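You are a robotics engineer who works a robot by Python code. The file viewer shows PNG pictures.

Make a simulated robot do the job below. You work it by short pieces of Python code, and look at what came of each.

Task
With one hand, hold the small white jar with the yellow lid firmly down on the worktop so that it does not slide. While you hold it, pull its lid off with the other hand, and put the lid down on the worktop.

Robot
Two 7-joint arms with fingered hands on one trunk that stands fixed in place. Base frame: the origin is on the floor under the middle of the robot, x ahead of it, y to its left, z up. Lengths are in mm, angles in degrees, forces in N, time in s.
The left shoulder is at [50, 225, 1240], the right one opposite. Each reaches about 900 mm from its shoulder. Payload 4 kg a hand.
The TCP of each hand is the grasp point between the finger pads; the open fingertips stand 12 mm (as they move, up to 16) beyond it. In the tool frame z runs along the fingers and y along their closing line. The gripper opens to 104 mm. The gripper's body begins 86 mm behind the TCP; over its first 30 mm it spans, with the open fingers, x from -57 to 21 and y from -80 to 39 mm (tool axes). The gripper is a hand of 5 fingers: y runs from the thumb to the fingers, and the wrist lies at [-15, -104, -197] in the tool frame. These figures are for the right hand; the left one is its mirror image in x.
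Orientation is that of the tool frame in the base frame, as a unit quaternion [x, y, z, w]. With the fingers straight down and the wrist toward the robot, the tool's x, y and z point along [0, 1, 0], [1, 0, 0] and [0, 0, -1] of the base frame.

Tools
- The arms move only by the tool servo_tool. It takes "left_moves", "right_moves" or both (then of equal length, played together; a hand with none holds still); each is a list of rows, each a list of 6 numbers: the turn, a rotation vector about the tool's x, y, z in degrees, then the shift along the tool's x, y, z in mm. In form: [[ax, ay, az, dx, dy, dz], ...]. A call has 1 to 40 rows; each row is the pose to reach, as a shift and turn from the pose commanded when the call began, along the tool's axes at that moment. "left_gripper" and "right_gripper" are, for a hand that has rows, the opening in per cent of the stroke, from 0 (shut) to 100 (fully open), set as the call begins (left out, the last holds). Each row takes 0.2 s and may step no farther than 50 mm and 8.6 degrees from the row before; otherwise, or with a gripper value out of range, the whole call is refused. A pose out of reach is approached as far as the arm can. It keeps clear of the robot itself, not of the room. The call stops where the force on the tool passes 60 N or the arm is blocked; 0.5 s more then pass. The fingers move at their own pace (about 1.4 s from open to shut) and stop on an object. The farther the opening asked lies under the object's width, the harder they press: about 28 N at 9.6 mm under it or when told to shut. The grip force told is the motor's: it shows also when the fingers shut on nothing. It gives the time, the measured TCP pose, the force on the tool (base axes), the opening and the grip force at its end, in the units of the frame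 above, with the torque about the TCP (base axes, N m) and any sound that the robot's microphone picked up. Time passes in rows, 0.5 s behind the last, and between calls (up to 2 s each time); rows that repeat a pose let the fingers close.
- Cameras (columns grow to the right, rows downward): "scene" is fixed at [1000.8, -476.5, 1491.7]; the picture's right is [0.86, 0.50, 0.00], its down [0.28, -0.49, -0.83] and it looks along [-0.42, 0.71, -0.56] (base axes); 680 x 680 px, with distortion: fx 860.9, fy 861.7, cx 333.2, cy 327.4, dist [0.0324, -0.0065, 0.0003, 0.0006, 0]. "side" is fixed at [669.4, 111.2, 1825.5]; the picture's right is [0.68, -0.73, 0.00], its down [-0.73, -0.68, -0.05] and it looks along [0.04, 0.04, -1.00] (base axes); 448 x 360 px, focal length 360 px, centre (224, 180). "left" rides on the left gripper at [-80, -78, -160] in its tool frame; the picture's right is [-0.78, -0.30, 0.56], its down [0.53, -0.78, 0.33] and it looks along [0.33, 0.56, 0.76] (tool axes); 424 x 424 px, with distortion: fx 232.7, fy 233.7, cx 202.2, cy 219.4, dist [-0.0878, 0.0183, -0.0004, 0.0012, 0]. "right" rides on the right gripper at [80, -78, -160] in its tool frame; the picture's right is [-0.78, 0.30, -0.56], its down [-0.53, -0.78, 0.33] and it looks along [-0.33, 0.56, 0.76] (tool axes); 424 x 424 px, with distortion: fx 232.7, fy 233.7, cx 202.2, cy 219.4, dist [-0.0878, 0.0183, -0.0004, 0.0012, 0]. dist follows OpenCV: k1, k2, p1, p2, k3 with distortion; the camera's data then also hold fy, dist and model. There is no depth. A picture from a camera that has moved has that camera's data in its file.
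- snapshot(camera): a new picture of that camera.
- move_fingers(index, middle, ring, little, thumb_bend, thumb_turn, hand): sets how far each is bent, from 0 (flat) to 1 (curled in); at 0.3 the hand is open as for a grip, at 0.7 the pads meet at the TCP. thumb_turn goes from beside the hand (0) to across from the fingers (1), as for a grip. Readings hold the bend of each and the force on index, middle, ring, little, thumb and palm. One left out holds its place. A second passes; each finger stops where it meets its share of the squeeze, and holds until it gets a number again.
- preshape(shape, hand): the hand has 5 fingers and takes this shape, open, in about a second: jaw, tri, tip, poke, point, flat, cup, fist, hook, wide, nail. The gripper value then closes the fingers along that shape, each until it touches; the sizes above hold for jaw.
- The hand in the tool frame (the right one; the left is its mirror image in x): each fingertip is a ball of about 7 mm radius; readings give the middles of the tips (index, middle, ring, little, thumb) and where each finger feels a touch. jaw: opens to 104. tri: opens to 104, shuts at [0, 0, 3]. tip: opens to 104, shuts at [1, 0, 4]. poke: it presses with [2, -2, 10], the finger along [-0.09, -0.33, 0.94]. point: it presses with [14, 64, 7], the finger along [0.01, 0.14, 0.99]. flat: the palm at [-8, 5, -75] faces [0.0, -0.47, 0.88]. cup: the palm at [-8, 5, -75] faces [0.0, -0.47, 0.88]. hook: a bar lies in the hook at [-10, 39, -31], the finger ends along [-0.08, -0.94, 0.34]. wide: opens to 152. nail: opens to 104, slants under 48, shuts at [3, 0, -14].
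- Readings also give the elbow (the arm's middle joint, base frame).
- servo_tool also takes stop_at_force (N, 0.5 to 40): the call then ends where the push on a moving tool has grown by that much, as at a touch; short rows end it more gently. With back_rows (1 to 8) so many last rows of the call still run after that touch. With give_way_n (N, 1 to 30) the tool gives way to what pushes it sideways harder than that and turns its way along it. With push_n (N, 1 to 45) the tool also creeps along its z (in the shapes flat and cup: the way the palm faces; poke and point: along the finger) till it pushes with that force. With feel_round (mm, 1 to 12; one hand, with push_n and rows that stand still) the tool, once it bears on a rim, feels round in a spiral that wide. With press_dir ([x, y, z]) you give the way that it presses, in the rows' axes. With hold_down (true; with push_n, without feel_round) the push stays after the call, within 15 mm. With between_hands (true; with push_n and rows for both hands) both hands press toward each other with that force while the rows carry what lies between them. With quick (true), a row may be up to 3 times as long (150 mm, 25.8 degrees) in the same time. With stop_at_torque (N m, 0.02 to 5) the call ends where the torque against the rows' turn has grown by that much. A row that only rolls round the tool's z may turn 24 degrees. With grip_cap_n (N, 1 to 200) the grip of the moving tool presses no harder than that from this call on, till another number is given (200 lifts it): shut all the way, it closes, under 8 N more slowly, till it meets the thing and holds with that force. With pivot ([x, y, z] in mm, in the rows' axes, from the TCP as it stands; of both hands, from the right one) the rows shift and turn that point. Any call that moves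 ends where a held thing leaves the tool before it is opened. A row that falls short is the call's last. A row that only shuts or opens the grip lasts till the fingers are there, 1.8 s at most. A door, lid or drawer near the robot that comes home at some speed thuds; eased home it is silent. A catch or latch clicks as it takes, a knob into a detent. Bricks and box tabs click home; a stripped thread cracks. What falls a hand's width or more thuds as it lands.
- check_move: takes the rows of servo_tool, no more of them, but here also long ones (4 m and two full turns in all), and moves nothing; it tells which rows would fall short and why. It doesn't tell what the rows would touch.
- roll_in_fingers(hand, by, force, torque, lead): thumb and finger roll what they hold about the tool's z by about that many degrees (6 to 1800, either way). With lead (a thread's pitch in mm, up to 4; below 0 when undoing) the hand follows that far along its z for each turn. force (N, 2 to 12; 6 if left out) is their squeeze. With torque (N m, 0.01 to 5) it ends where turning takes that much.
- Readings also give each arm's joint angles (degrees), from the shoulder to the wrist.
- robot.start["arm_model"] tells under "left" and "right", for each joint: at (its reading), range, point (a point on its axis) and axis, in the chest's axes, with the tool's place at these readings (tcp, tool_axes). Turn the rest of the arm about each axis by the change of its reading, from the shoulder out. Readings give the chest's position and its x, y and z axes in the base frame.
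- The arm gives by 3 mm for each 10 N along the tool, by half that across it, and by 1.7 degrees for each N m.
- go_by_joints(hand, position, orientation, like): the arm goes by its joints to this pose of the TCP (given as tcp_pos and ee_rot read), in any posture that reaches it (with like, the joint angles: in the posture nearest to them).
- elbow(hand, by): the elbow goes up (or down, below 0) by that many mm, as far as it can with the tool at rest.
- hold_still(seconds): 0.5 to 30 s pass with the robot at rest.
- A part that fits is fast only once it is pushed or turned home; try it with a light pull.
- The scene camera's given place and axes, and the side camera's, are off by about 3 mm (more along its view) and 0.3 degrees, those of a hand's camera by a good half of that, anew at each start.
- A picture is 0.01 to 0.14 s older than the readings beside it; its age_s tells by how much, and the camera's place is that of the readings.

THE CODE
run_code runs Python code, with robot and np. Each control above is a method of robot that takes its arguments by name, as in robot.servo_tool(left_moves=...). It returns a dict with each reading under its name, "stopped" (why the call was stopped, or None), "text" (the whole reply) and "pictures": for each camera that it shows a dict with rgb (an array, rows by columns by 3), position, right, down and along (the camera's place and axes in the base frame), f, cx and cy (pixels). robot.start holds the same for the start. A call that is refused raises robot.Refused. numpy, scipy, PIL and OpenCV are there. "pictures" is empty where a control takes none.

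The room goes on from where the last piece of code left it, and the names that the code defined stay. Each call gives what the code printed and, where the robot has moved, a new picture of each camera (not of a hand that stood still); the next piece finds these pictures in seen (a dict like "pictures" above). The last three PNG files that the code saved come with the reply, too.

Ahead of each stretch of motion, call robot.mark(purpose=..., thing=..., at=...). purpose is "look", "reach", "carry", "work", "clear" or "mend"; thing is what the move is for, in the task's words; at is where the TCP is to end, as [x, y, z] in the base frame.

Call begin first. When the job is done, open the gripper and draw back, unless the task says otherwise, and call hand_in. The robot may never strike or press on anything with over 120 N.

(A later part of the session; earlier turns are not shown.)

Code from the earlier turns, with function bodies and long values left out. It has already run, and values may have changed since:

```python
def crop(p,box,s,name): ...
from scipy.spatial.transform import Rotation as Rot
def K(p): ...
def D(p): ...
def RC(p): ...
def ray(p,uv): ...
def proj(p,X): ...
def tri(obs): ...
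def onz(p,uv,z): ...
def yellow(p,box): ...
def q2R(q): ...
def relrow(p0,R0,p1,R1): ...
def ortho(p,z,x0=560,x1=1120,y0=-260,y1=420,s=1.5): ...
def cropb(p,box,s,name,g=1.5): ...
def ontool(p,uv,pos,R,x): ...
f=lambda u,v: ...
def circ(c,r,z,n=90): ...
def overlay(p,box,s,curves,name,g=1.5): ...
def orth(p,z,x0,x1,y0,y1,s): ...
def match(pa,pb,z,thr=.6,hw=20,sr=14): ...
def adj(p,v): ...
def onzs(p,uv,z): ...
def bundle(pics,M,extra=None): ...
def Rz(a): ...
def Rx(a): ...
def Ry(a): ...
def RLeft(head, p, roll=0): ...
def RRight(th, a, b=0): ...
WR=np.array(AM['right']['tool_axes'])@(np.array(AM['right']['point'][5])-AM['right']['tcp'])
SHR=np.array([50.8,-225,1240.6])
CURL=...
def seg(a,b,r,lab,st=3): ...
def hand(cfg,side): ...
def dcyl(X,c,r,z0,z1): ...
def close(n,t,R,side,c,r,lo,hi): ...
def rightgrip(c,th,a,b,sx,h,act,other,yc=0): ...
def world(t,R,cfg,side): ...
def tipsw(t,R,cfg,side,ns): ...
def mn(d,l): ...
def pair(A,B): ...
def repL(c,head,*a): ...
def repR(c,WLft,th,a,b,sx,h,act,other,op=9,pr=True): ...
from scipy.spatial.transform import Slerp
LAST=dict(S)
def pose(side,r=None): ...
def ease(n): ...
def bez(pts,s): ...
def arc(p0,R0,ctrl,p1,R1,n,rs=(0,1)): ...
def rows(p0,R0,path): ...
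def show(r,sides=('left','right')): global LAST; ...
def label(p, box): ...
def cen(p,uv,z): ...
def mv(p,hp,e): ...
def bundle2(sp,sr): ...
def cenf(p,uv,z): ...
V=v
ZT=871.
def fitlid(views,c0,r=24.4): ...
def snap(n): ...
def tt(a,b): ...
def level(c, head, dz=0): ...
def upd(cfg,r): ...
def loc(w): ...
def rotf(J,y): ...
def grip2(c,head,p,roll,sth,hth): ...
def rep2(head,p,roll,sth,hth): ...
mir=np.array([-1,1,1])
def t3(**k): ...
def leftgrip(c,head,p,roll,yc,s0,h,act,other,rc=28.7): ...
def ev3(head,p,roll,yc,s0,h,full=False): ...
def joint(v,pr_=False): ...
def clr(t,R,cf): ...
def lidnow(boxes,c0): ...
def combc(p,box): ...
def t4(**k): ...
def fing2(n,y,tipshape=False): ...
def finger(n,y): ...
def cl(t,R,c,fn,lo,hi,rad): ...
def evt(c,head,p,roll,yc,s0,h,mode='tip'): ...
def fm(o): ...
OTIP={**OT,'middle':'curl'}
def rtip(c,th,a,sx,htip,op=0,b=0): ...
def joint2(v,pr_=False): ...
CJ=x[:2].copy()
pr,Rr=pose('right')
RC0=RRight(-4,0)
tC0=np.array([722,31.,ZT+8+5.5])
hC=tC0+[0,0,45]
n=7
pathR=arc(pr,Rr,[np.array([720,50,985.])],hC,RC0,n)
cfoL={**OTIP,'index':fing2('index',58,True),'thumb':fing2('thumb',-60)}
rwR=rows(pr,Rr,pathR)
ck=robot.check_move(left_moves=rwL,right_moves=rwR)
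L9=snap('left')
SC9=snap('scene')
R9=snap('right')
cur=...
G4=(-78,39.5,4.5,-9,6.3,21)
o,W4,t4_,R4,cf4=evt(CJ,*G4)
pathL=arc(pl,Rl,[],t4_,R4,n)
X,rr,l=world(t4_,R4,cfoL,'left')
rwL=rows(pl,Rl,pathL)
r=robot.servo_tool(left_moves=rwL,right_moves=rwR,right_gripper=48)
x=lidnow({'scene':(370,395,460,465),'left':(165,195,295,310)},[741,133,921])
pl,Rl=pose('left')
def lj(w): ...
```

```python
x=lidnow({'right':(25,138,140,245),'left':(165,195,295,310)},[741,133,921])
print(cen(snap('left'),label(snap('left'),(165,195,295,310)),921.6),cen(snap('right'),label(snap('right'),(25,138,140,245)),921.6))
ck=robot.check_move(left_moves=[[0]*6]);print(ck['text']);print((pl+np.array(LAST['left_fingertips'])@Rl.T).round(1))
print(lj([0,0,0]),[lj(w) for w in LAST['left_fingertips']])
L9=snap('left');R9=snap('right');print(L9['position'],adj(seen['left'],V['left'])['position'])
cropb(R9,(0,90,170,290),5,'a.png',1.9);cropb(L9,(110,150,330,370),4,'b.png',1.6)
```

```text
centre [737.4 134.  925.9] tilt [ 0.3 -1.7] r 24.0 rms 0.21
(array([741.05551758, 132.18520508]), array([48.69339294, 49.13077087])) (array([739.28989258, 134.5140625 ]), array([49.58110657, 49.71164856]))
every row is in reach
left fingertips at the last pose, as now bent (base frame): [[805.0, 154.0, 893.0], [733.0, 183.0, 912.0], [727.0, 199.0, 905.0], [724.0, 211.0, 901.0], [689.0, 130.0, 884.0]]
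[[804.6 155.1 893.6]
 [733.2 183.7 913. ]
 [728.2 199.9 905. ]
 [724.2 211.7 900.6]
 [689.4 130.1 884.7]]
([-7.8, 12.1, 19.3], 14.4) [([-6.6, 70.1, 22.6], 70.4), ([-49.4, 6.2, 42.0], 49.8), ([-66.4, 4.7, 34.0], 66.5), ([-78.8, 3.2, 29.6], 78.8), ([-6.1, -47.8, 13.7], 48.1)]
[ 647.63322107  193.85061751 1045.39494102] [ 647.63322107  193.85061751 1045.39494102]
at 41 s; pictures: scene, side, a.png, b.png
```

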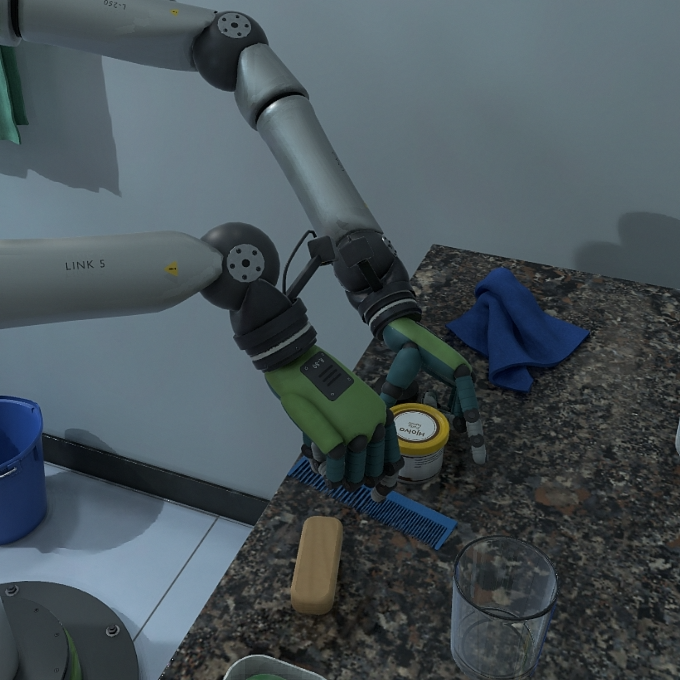

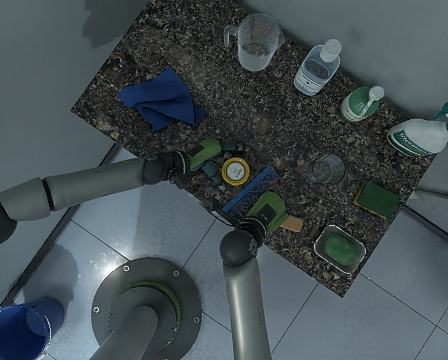

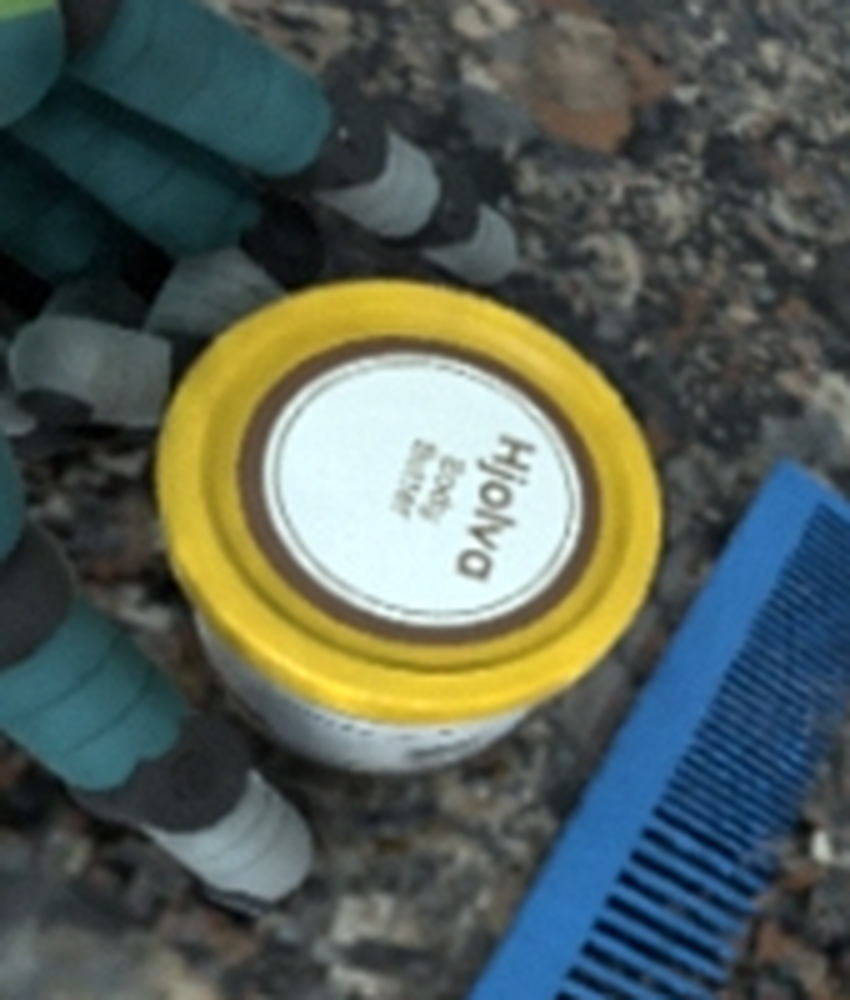

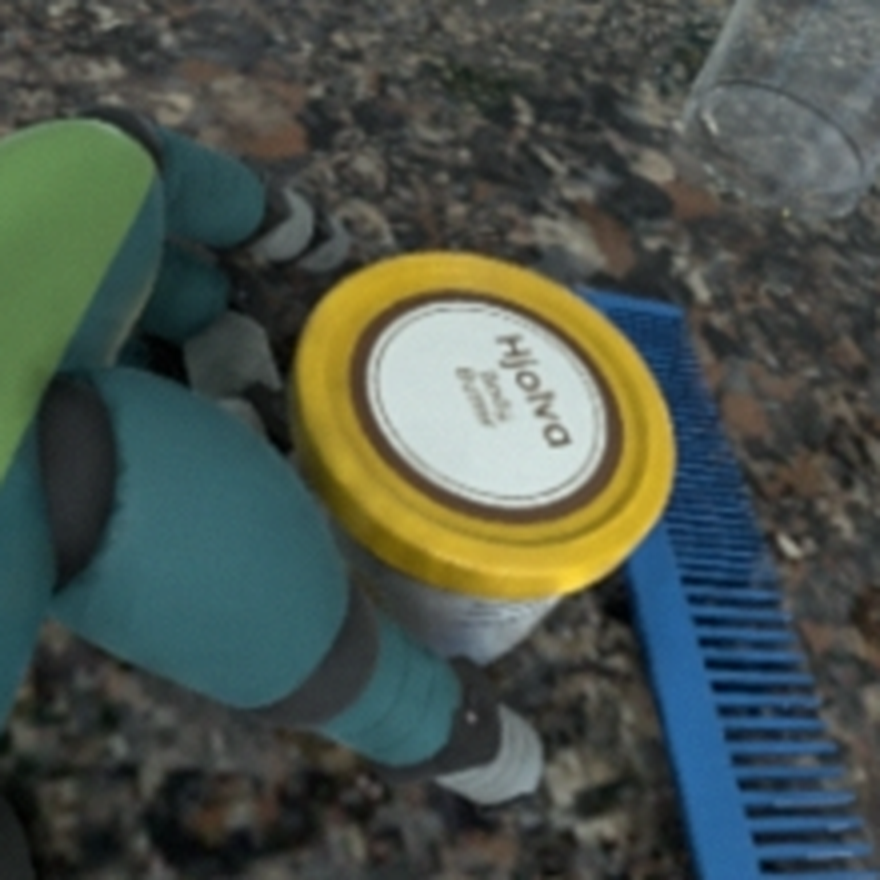

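```python
CJ=np.array([740.4,133.3])
def cmd(side):
    p,R=pose(side);ck=robot.check_move(**{side+'_moves':[[0]*6]})
    T=np.array(ck[side+' fingertips at the last pose, as now bent (base frame)'],float)
    return (T-np.array(LAST[side+'_fingertips'])@R.T).mean(0),R
pc,Rl=cmd('left');print(pc)
tt_=evt(CJ,-78,39.5,4.5,-9,5.7,21)[2];print(tt_)
d=[0,0,0]+[float(v) for v in Rl.T@(tt_-pc)]
r=robot.servo_tool(left_moves=[d]*6,left_gripper=0);show(r,['left'])
x=lidnow({'right':(20,130,145,245),'left':(165,195,295,310)},[741,133,921])
pl,Rl=pose('left');x[:2]=cen(snap('left'),label(snap('left'),(165,195,295,310)),922)[0];print(x[:2])
print(lj([0,0,0]),[lj(w) for w in r['left_fingertips']]);print([lj(w) for w in r.get('left_touch',[]) if w is not None])
L9=snap('left');R9=snap('right')
cropb(R9,(0,90,170,290),5,'a.png',1.9);cropb(L9,(110,150,330,370),4,'b.png',1.6)
```

```text
[747.29544693 143.49442623 889.90344663]
[748.01823177 140.74664654 892.        ]
time_s: 42.4
left_tcp_pos: [747.9, 141.1, 892.1]
left_ee_rot: [0.583, 0.691, -0.242, 0.353]
left_wrist_force: [0.0, 0.2, -0.6]
left_mean force: [-0.17, 0.3, 0.04]
left_ft_torque: [-0.02, 0.02, -0.04]
left_finger_gap: 62.1
left_gripper_force: 0.2
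left_shape: tip
left_bend: [0.52, 0.93, 0.95, 0.96, 0.4, 1.0]
left_finger forces: [0.3, 0.0, 0.0, 0.0, 0.0, 0.0]
left_fingertips: [[0.4, 29.8, 4.2], [8.6, -4.3, -46.8], [25.4, -6.5, -54.9], [36.6, -8.3, -61.7], [-0.3, -47.2, 2.2]]
left_joint angles: [76.8, 32.6, -111.7, 60.6, 51.8, 4.3, 101.0]
left_elbow: [345.4, 398.1, 1163.6]
left joints allow a turn about the tool's z of: [50.0, -90.0]
centre [739.1 132.5 926.3] tilt [ 0.6 -1.4] r 24.0 rms 0.17
[741.26992188 130.28725586]
([-9.2, 8.7, 21.1], 12.7) [([-6.1, 38.7, 20.4], 39.1), ([-50.8, 2.8, 43.8], 50.9), ([-67.8, 1.3, 35.8], 67.8), ([-80.1, -0.1, 31.4], 80.1), ([-7.5, -38.2, 16.3], 39.0)]
[]
at 43 s; pictures: scene, left, side, a.png, b.png
```

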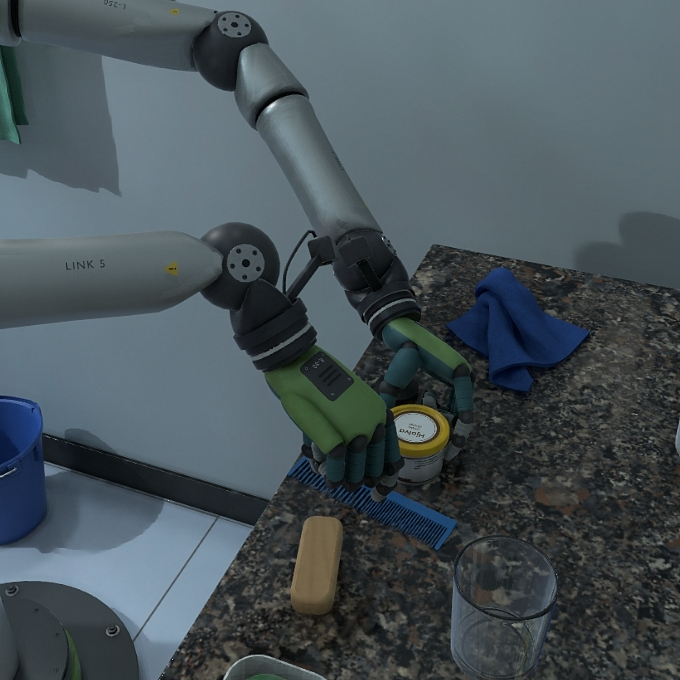

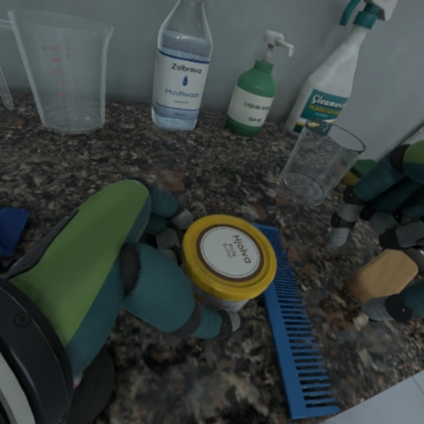

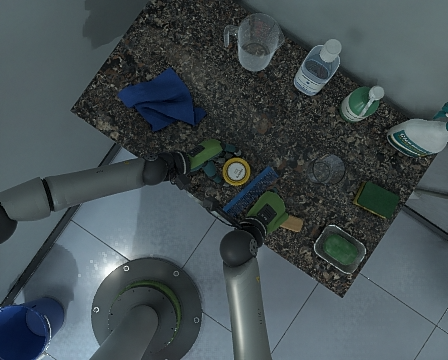

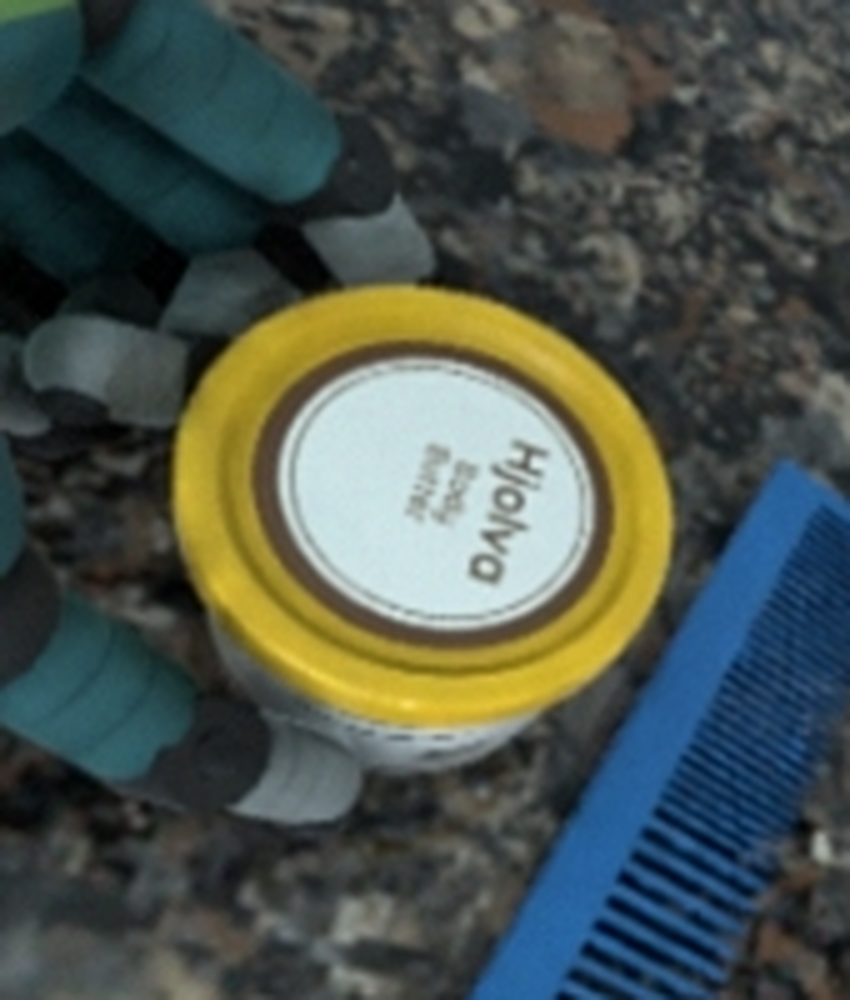

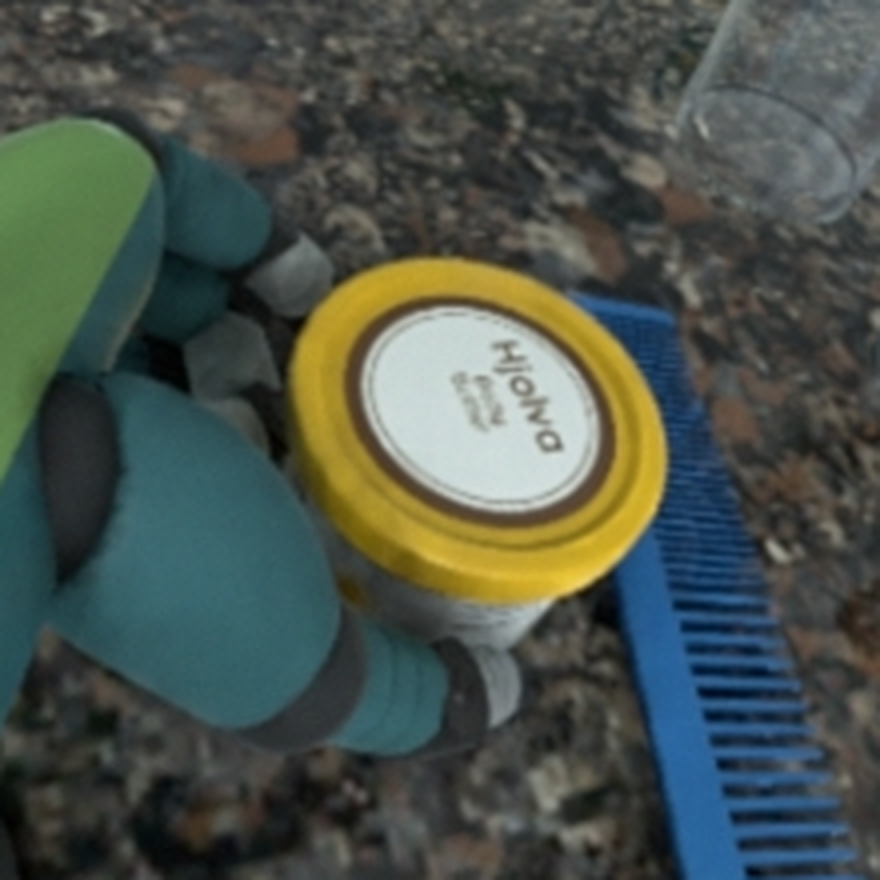

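```python
r=robot.servo_tool(left_moves=[[0]*6],left_gripper=0);show(r,['left'])
def state(boxR=(20,130,145,245),head=-78):
    global x,pl,Rl
    pl,Rl=pose('left');L=snap('left');lab=label(L,(165,195,295,310))
    x=lidnow({'right':boxR,'left':(165,195,295,310)},[741,133,921])
    x[:2]=cen(L,lab,922)[0];print(x[:2])
    print(lj([0,0,0]),[lj(w) for w in LAST['left_fingertips']]);print([lj(w) for w in LAST.get('left_touch',[]) if w is not None])
state()
L9=snap('left');R9=snap('right')
cropb(R9,(0,90,170,290),5,'a.png',1.9);cropb(L9,(110,150,330,370),4,'b.png',1.6);cropb(snap('scene'),(370,370,500,500),7,'c.png',1.6)
```

```text
time_s: 43.3
left_tcp_pos: [747.7, 141.2, 891.8]
left_ee_rot: [0.583, 0.691, -0.242, 0.352]
left_wrist_force: [0.0, -0.1, 0.3]
left_mean force: [0.4, 0.08, 0.34]
left_ft_torque: [0.02, 0.03, 0.01]
left_finger_gap: 53.9
left_gripper_force: 27.6
left_shape: tip
left_bend: [0.55, 0.97, 0.99, 1.0, 0.46, 1.0]
left_finger forces: [25.8, 0.1, 0.0, 0.0, 26.3, 0.1]
left_fingertips: [[0.0, 26.9, 3.9], [8.4, -3.6, -53.2], [24.7, -6.7, -60.4], [36.1, -7.1, -67.1], [0.2, -42.0, 2.4]]
left_touch: [[-2.0, 23.0, 4.3], -, -, -, [-0.8, -36.7, 4.3]]
left_joint angles: [76.9, 32.6, -111.8, 60.6, 51.8, 4.3, 101.1]
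left_elbow: [345.9, 397.9, 1162.6]
left joints allow a turn about the tool's z of: [50.0, -90.0]
centre [738.9 131.5 926.6] tilt [-0.3 -2. ] r 24.0 rms 0.17
[742.74619141 129.43173828]
([-10.5, 7.3, 20.8], 12.8) [([-7.4, 34.3, 20.4], 35.1), ([-56.9, 1.8, 47.9], 56.9), ([-72.8, -0.6, 39.7], 72.8), ([-85.2, -0.6, 35.1], 85.2), ([-8.9, -34.5, 15.9], 35.6)]
[([-5.8, 30.3, 21.4], 30.8), ([-6.8, -29.2, 15.9], 29.9)]
at 43 s; pictures: scene, left, side, a.png, b.png, c.png
```

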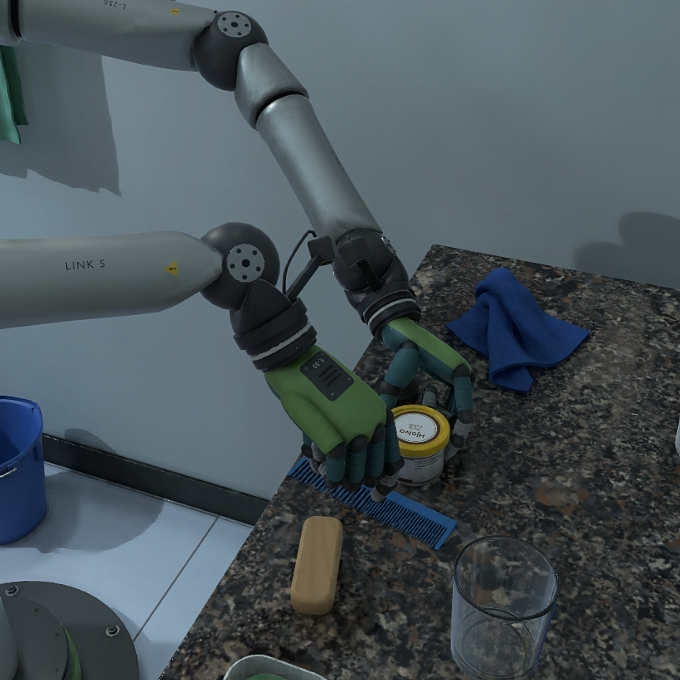

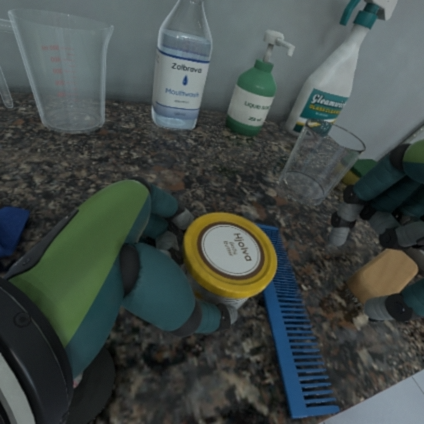

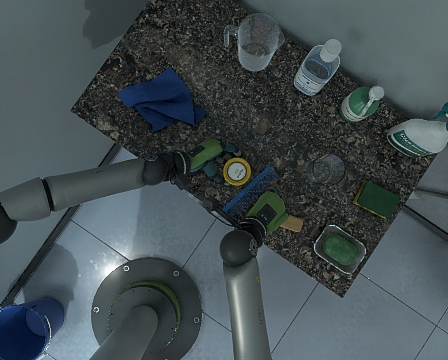

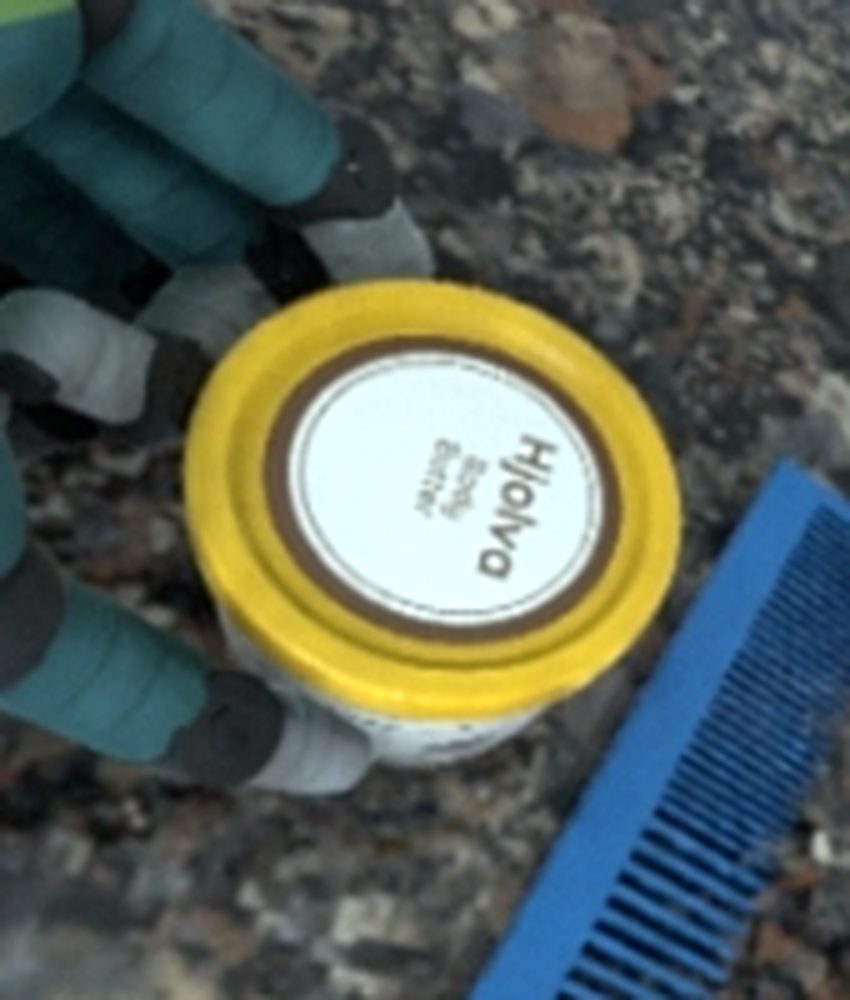

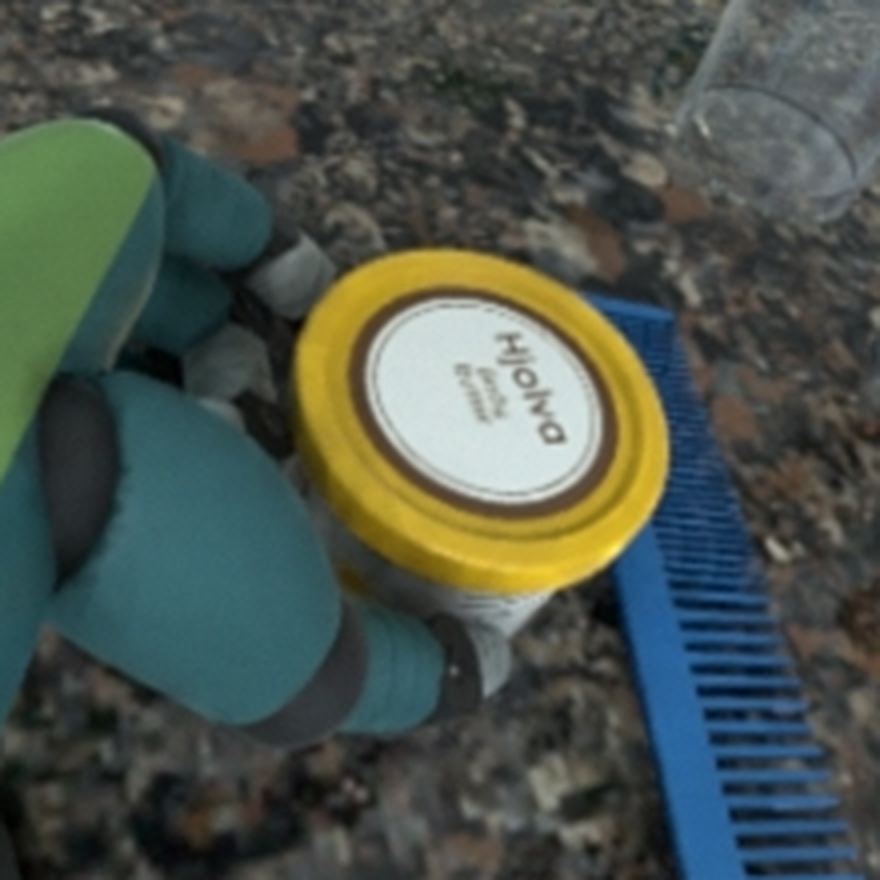

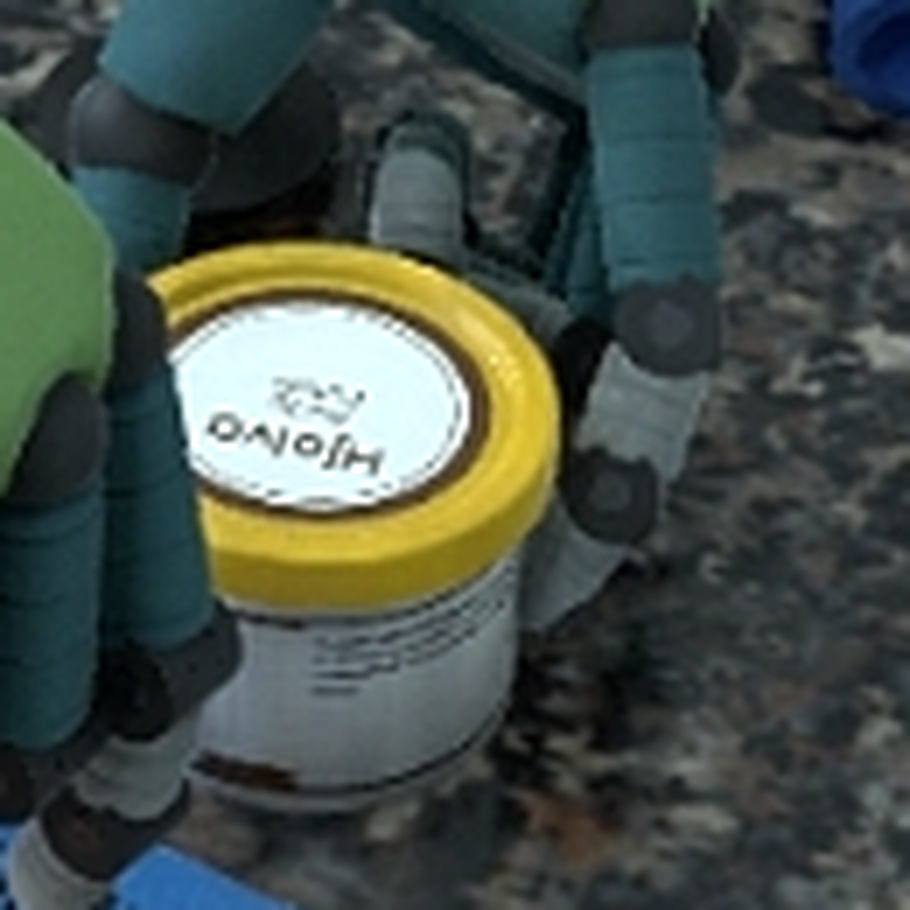

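```python
CJ=np.array([742.1,130.5]);C2=np.array([722,177.])
pcL,Rl=cmd('left');pcR,Rr=cmd('right');print(pcL,pcR)
d=np.r_[C2-CJ,0];n=6
pathL=arc(pcL,Rl,[pcL+d*.05+[0,0,12],pcL+d*.95+[0,0,12]],pcL+d,Rl,n)
tC0=np.array([722,31.,882.7])
pathR=arc(pcR,Rr,[],tC0,RC0,n)
X,rr,l=world(pcL+d,Rl,cf4,'left');print('plug',mn(np.minimum(dcyl(X,(672,230),8,ZT,ZT+27),dcyl(X,(672,230),24,ZT,ZT+11))-rr,l))
rwL=rows(pcL,Rl,pathL);rwR=rows(pcR,Rr,pathR)
ck=robot.check_move(left_moves=rwL,right_moves=rwR);print(ck['text'].split('\n')[0])
robot.mark(purpose='mend',thing='small white jar',at=(pcL+d).round(0).tolist())
r=robot.servo_tool(left_moves=rwL,right_moves=rwR);show(r)
pl,Rl=pose('left');L=snap('left');x[:2]=cen(L,label(L,(165,195,295,310)),922)[0];print(x[:2])
print(lj([0,0,0]),[lj(w) for w in LAST['left_fingertips']]);print([lj(w) for w in LAST.get('left_touch',[]) if w is not None])
```

```text
[748.07538873 140.51386693 891.81542842] [723.52931118  31.88550005 929.15645898]
plug 12.0(little1)
rows 6 max step 12.6 0.0
rows 6 max step 10.3 0.1
every row is in reach
time_s: 45.0
left_tcp_pos: [729.2, 186.8, 892.6]
left_ee_rot: [0.583, 0.691, -0.242, 0.353]
left_wrist_force: [-0.6, 0.2, -1.6]
left_ft_torque: [0.03, -0.01, -0.04]
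left_finger_gap: 53.7
left_gripper_force: 28.2
left_shape: tip
left_bend: [0.55, 1.0, 1.0, 1.0, 0.46, 1.0]
left_finger forces: [25.5, 0.0, 0.0, 0.1, 25.6, 0.0]
left_fingertips: [[0.0, 26.9, 3.9], [9.4, -2.1, -59.4], [24.7, -3.9, -65.9], [38.0, -6.2, -69.7], [0.2, -42.0, 2.4]]
left_touch: [[-1.9, 22.1, 3.9], -, -, -, [-1.2, -37.0, 3.9]]
left_joint angles: [78.1, 38.9, -114.0, 65.2, 51.1, 6.9, 101.0]
left_elbow: [325.7, 435.2, 1171.3]
right_tcp_pos: [722.5, 30.7, 883.3]
right_ee_rot: [0.733, 0.681, -0.002, 0.002]
right_wrist_force: [0.3, 0.4, -0.4]
right_ft_torque: [0.02, 0.02, -0.01]
right_finger_gap: 49.3
right_gripper_force: 0.1
right_shape: tip
right_bend: [0.51, 0.93, 0.95, 0.96, 0.52, 1.0]
right_finger forces: [0.0, 0.0, 0.0, 0.0, 0.0, 0.0]
right_fingertips: [[0.9, 31.8, 3.6], [-9.2, -3.8, -47.0], [-25.1, -7.4, -54.9], [-35.4, -8.3, -61.6], [0.0, -32.9, 3.1]]
right_joint angles: [73.7, -0.2, -88.5, 46.8, 43.6, -60.1, 63.9]
right_elbow: [386.8, -203.2, 1144.4]
left joints allow a turn about the tool's z of: [50.0, -100.0]
right joints allow a turn about the tool's z of: [30.0, -60.0]
[721.1809082  174.48365479]
([-10.4, 10.4, 21.6], 14.7) [([-7.3, 37.4, 21.2], 38.1), ([-62.2, 6.2, 51.9], 62.5), ([-77.0, 5.0, 44.1], 77.1), ([-88.4, 3.4, 36.1], 88.4), ([-8.8, -31.3, 16.7], 32.6)]
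[([-6.1, 32.5, 22.3], 33.1), ([-6.7, -26.4, 17.2], 27.2)]
at 45 s; pictures: scene, right, left, side
```

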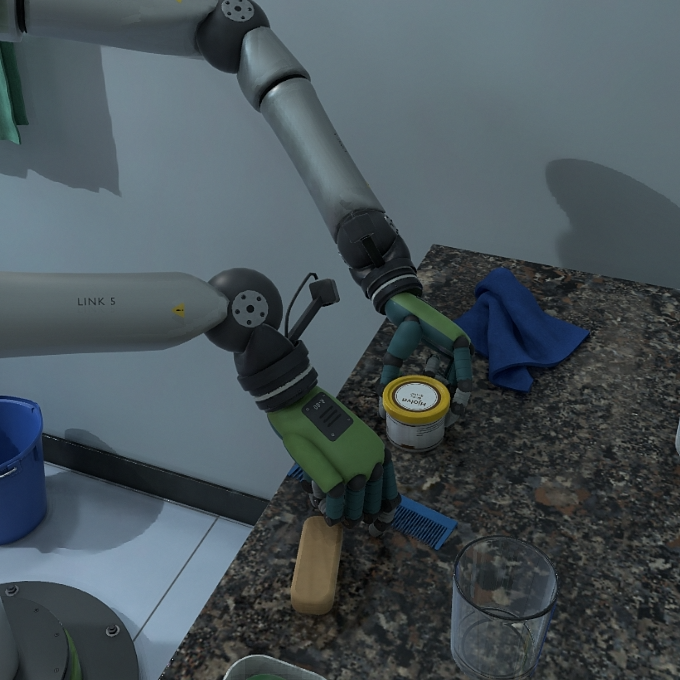

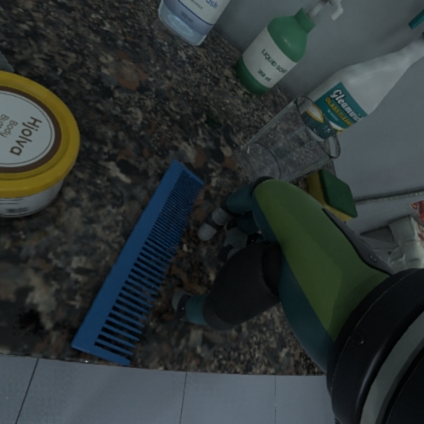

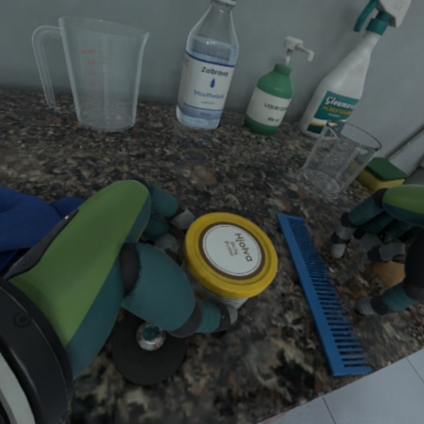

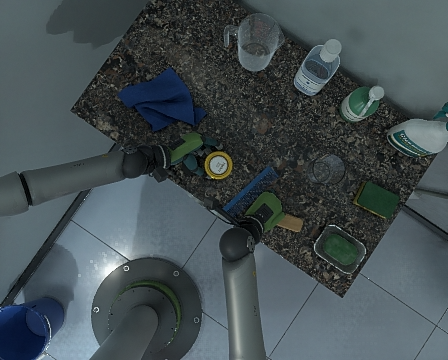

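```python
x=lidnow({'scene':(370,365,465,435),'left':(165,195,295,310)},[722,177,922])
print(lj([0,0,0]),[lj(w) for w in LAST['left_fingertips']])
L10=snap('left');print(label(L10,(165,195,295,310)).mean(0),label(L9,(165,195,295,310)).mean(0))
cropb(snap('right'),(40,140,280,380),4,'a.png',1.9);cropb(L10,(110,150,424,390),3,'b.png',1.6);cropb(snap('scene'),(350,330,500,480),6,'c.png',1.6)
```

```text
centre [721.6 175.  922.3] tilt [-0.3 -1.5] r 24.2 rms 0.35
([-10.0, 9.9, 21.6], 14.0) [([-6.9, 36.9, 21.2], 37.5), ([-61.8, 5.6, 51.9], 62.1), ([-76.6, 4.5, 44.1], 76.7), ([-88.0, 2.9, 36.1], 88.0), ([-8.4, -31.9, 16.7], 32.9)]
[230.6107285  250.16138659] [230.14687595 250.58424325]
at 45 s; pictures: a.png, b.png, c.png
```

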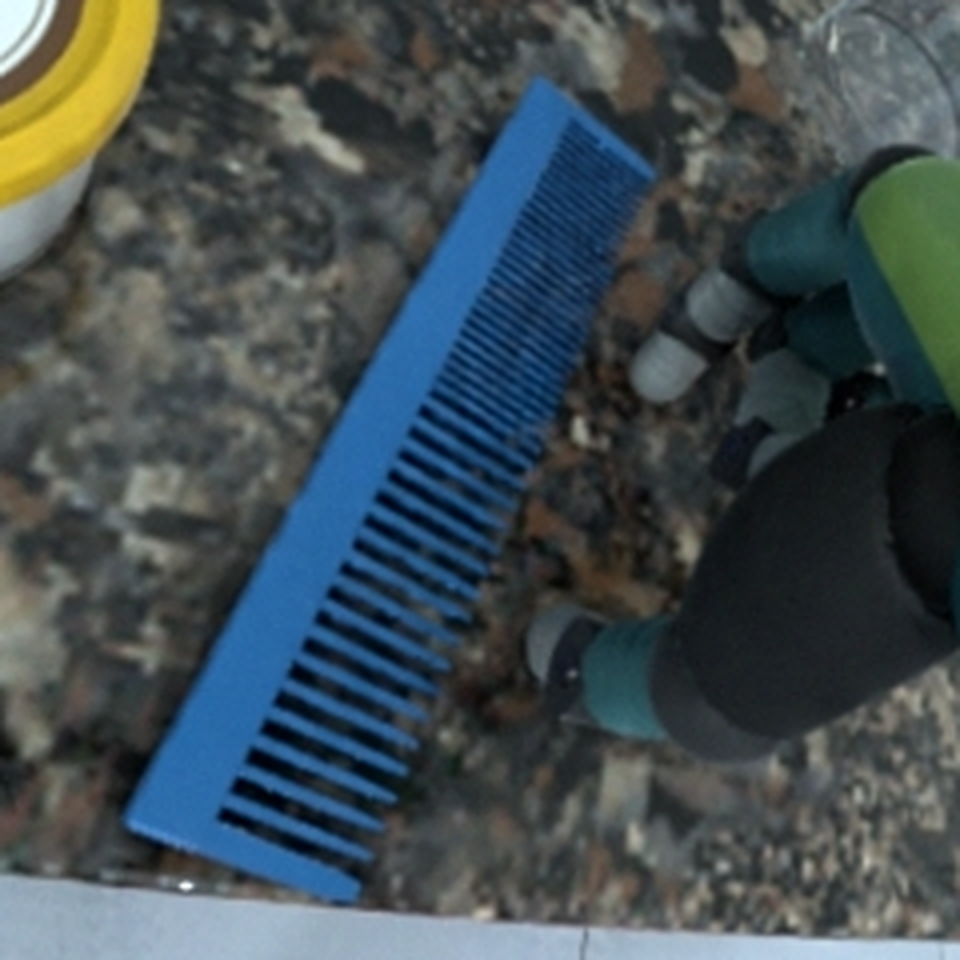

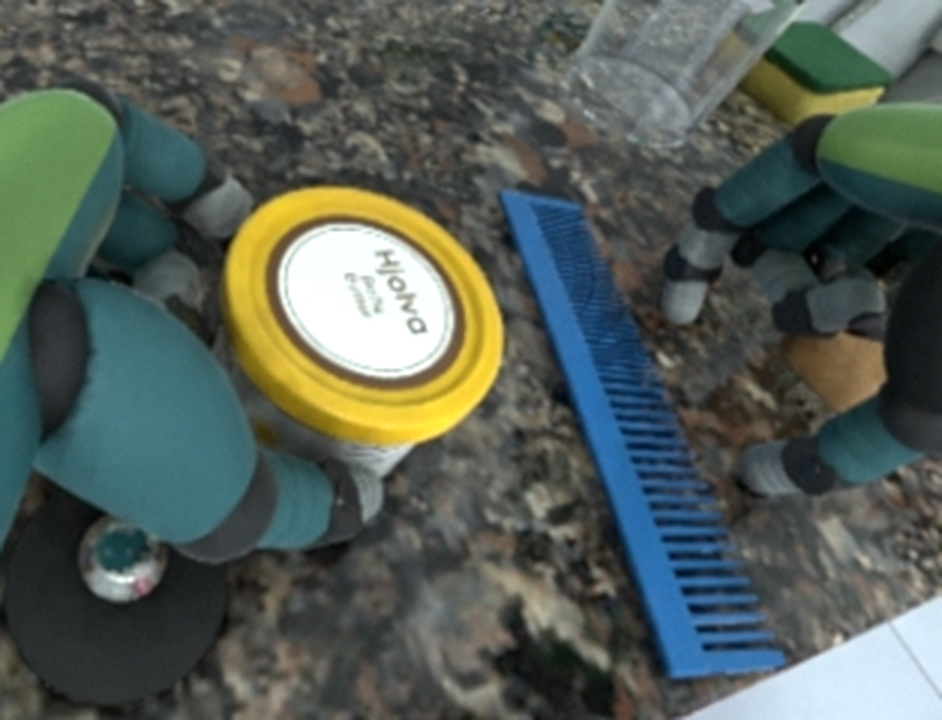

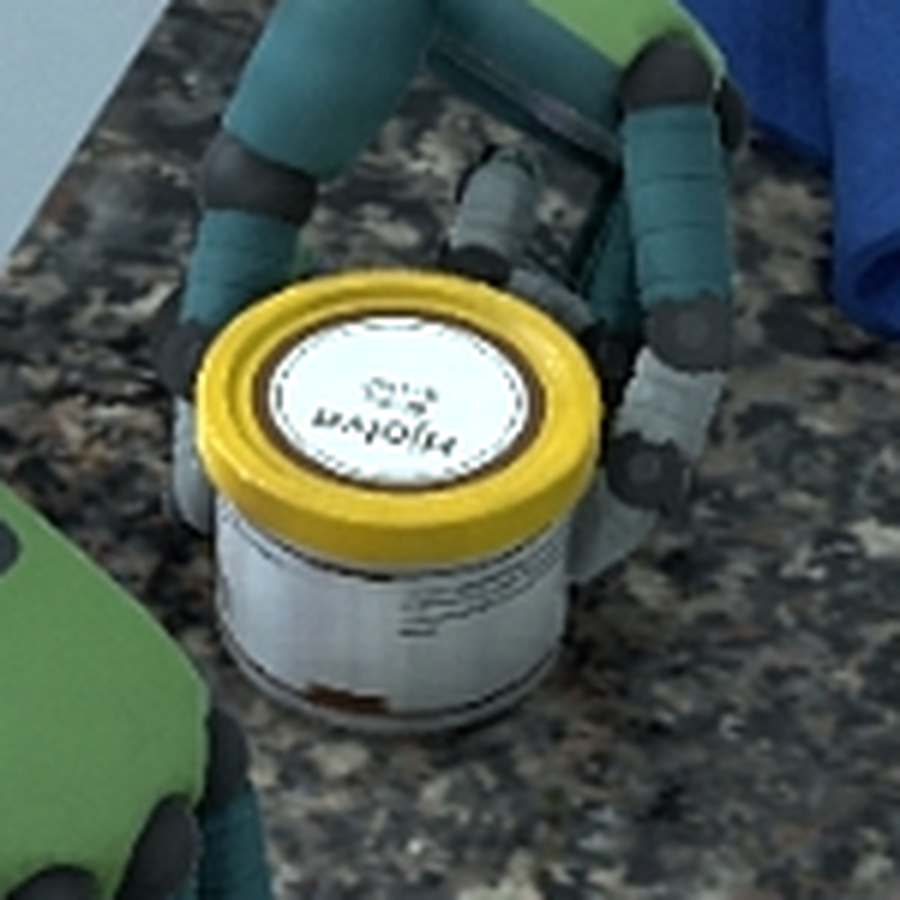

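```python
pcL,Rl=cmd('left');pcR,Rr=cmd('right');print(pcL,pcR)
tipo=np.array([0,0,3.4]);c0=pcR+Rr@tipo;c1=np.array([724,81.5,878.6]);RC1=RRight(-11.6,12)
n=9;pathR=[]
for (c,_),s in zip(arc(c0,Rr,[],c1,RC1,n),ease(n)):
    R=Slerp([0,1],Rot.from_matrix([Rr,RC1]))(s).as_matrix();c[2]=878.6;pathR.append((c-R@tipo,R))
pathL=[(pcL-[0,0,2.5*min(1,(i+1)/3)],Rl) for i in range(n)]
rwL=rows(pcL,Rl,pathL);rwR=rows(pcR,Rr,pathR)
ck=robot.check_move(left_moves=rwL,right_moves=rwR);print(ck['text'].split('\n')[0])
robot.mark(purpose='mend',thing='comb',at=pathR[-1][0].round(0).tolist())
r=robot.servo_tool(left_moves=rwL,right_moves=rwR);show(r)
print(combc(snap('right'),(0,100,260,424)),combc(snap('left'),(240,180,424,424)))
```

```text
[727.72104533 186.39590292 892.02784442] [721.91303129  30.64281246 882.96361298]
rows 9 max step 0.8 0.0
rows 9 max step 7.6 2.2
every row is in reach
time_s: 47.3
left_tcp_pos: [726.6, 186.8, 890.6]
left_ee_rot: [0.583, 0.691, -0.242, 0.353]
left_wrist_force: [1.3, 0.7, 2.1]
left_ft_torque: [0.02, 0.06, -0.05]
left_finger_gap: 52.9
left_gripper_force: 27.9
left_shape: tip
left_bend: [0.55, 1.0, 1.0, 1.0, 0.47, 0.99]
left_finger forces: [26.0, 0.0, 0.0, 0.0, 25.5, 0.0]
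left_fingertips: [[0.0, 26.9, 3.9], [9.4, -2.1, -59.4], [24.7, -3.9, -65.9], [38.0, -6.2, -69.7], [-1.9, -42.1, 3.8]]
left_touch: [[-1.6, 23.4, 3.8], -, -, -, [-2.5, -36.7, 4.0]]
left_joint angles: [77.8, 38.8, -114.1, 64.8, 51.1, 7.2, 101.0]
left_elbow: [324.5, 429.0, 1171.8]
right_tcp_pos: [724.3, 80.7, 881.3]
right_ee_rot: [0.768, 0.632, 0.078, -0.067]
right_wrist_force: [0.3, -0.8, 1.1]
right_ft_torque: [-0.03, 0.09, 0.03]
right_finger_gap: 49.3
right_gripper_force: 0.1
right_shape: tip
right_bend: [0.51, 0.93, 0.95, 0.96, 0.53, 1.0]
right_finger forces: [0.0, 0.1, 0.0, 0.0, 2.2, 0.0]
right_fingertips: [[0.9, 31.8, 3.6], [-9.2, -3.8, -47.0], [-25.1, -7.4, -54.9], [-35.4, -8.3, -61.6], [0.0, -32.9, 3.1]]
right_touch: [-, -, -, -, [-5.6, -34.6, 10.8]]
right_joint angles: [71.9, -3.7, -86.4, 43.9, 42.2, -55.3, 76.1]
right_elbow: [384.1, -183.8, 1133.0]
left joints allow a turn about the tool's z of: [50.0, -100.0]
right joints allow a turn about the tool's z of: [30.0, -40.0]
(array([733.3, 108.2]), array([ 39.2, 175.6]), 79.8, [[643.0, 104.0], [816.0, 73.0], [823.0, 112.0], [650.0, 143.0]]) (array([732.7, 105. ]), array([ 37.3, 174.6]), 79.3, [[643.0, 103.0], [815.0, 70.0], [822.0, 107.0], [650.0, 140.0]])
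at 47 s; pictures: scene, right, side
```

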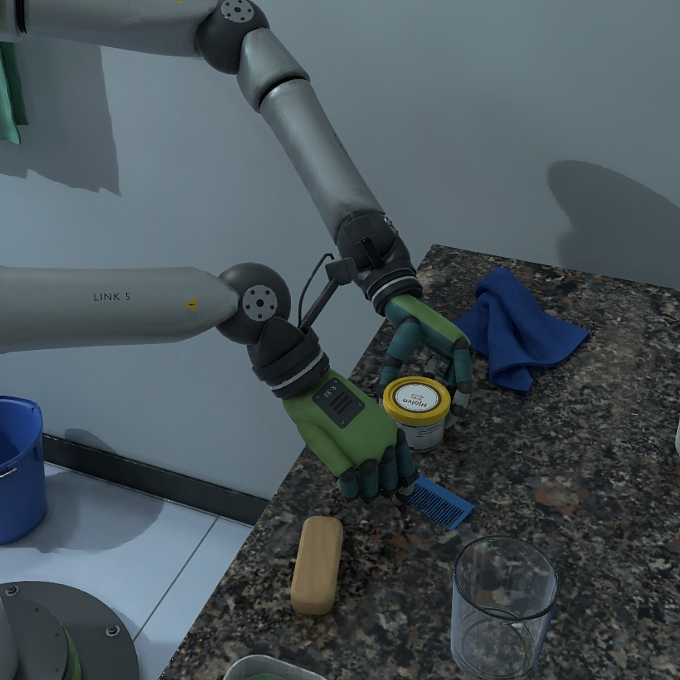

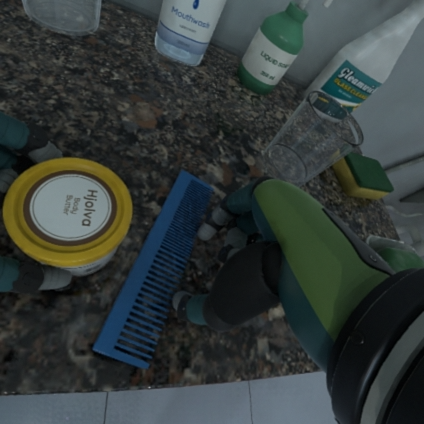

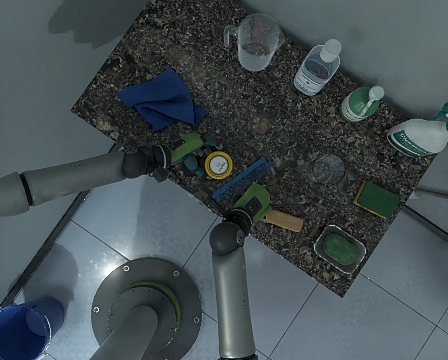

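```python
def chain(n,tip):
    J=fing2(n,tip[1],True);return J+np.array([0,.3,.7,1])[:,None]*(np.array(tip)-J[3])
def leftnow():
    pl,Rl=pose('left');T=LAST['left_fingertips']
    return world(pl,Rl,{**OTIP,'index':chain('index',T[0]),'thumb':chain('thumb',T[4])},'left')
def rtip(c,th,a,sx,ztip,op=0):
    R=RRight(th,a);t=np.r_[c,ztip]-Rz(th)@np.array([0,sx,0])-R@np.array([0,0,3.]);cf=dict(OTIP)
    cf['index']=chain('index',[0,39.8+op,3.3]);cf['thumb']=chain('thumb',[0,-40.5-op,2.5]);return t,R,cf
Rp=snap('right');Lp=snap('left');Sp=snap('scene')
print('R',cen(Rp,label(Rp,(0,150,140,275)),921.3),'L',cen(Lp,label(Lp,(165,195,295,310)),921.3),'S',cen(Sp,label(Sp,(370,365,465,435)),921.3))
x=fitlid([(Rp,label(Rp,(0,150,140,275))),(Lp,label(Lp,(165,195,295,310))),(Sp,label(Sp,(370,365,465,435)))],[721,175,921]);CJ=x[:2].copy()
WLn=leftnow()
for th in (0,4,8,12):
  for a in (18,23):
    t,R,c1=rtip(CJ,th,a,1,917);c2=rtip(CJ,th,a,1,917,9)[2];A=world(t,R,c1,'right');B=world(t,R,c2,'right');big=np.isin(A[2],['cam','wrist','palm','stalk'])
    k=~(np.char.startswith(A[2],'index')|np.char.startswith(A[2],'thumb'))
    print(th,a,[(round(float(q[0]),1),str(q[1]),str(q[2])) for q in (pair(A,WLn),pair(B,WLn),pair([z[big] for z in A],WLn))],np.linalg.norm(t+R@WR-SHR).round(),mn((dcyl(A[0],CJ,35.3,914,923.5)-A[1])[k],A[2][k]),mn((A[0][:,2]-A[1]-914)[k],A[2][k]))
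```

```text
R (array([723.9480957 , 177.87528076]), array([50.27254028, 50.37738953])) L (array([723.62426758, 173.34801025]), array([48.42877502, 48.99837341])) S (array([722.96347656, 175.62109375]), array([48.71083679, 49.20169983]))
centre [723.3 174.9 922.4] tilt [-0.  -0.9] r 24.4 rms 0.64
0 18 [(4.5, 'thumb2', 'thumb1'), (5.8, 'thumb2', 'thumb1'), (18.2, 'cam', 'cam')] 668.0 13.4(middle0) 20.1(ring0)
0 23 [(4.5, 'thumb2', 'thumb1'), (5.8, 'thumb2', 'thumb1'), (30.2, 'cam', 'cam')] 662.0 11.8(middle0) 16.4(ring0)
4 18 [(6.4, 'thumb2', 'thumb1'), (8.0, 'thumb2', 'thumb1'), (21.3, 'cam', 'cam')] 669.0 13.4(middle0) 20.1(ring0)
4 23 [(6.4, 'thumb2', 'thumb1'), (8.0, 'thumb2', 'thumb1'), (34.2, 'cam', 'cam')] 664.0 11.8(middle0) 16.4(ring0)
8 18 [(8.5, 'thumb2', 'thumb1'), (10.3, 'thumb2', 'thumb1'), (24.8, 'cam', 'cam')] 671.0 13.4(middle0) 20.1(ring0)
8 23 [(8.5, 'thumb2', 'thumb1'), (10.4, 'thumb2', 'thumb1'), (38.4, 'cam', 'cam')] 668.0 11.8(middle0) 16.4(ring0)
12 18 [(6.3, 'index2', 'index1'), (8.7, 'index2', 'index1'), (28.8, 'cam', 'cam')] 674.0 13.4(middle0) 20.1(ring0)
12 23 [(6.3, 'index2', 'index1'), (8.7, 'index2', 'index1'), (42.7, 'cam', 'cam')] 672.0 11.8(middle0) 16.4(ring0)
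at 47 s; pictures: none, as the robot has not moved
```

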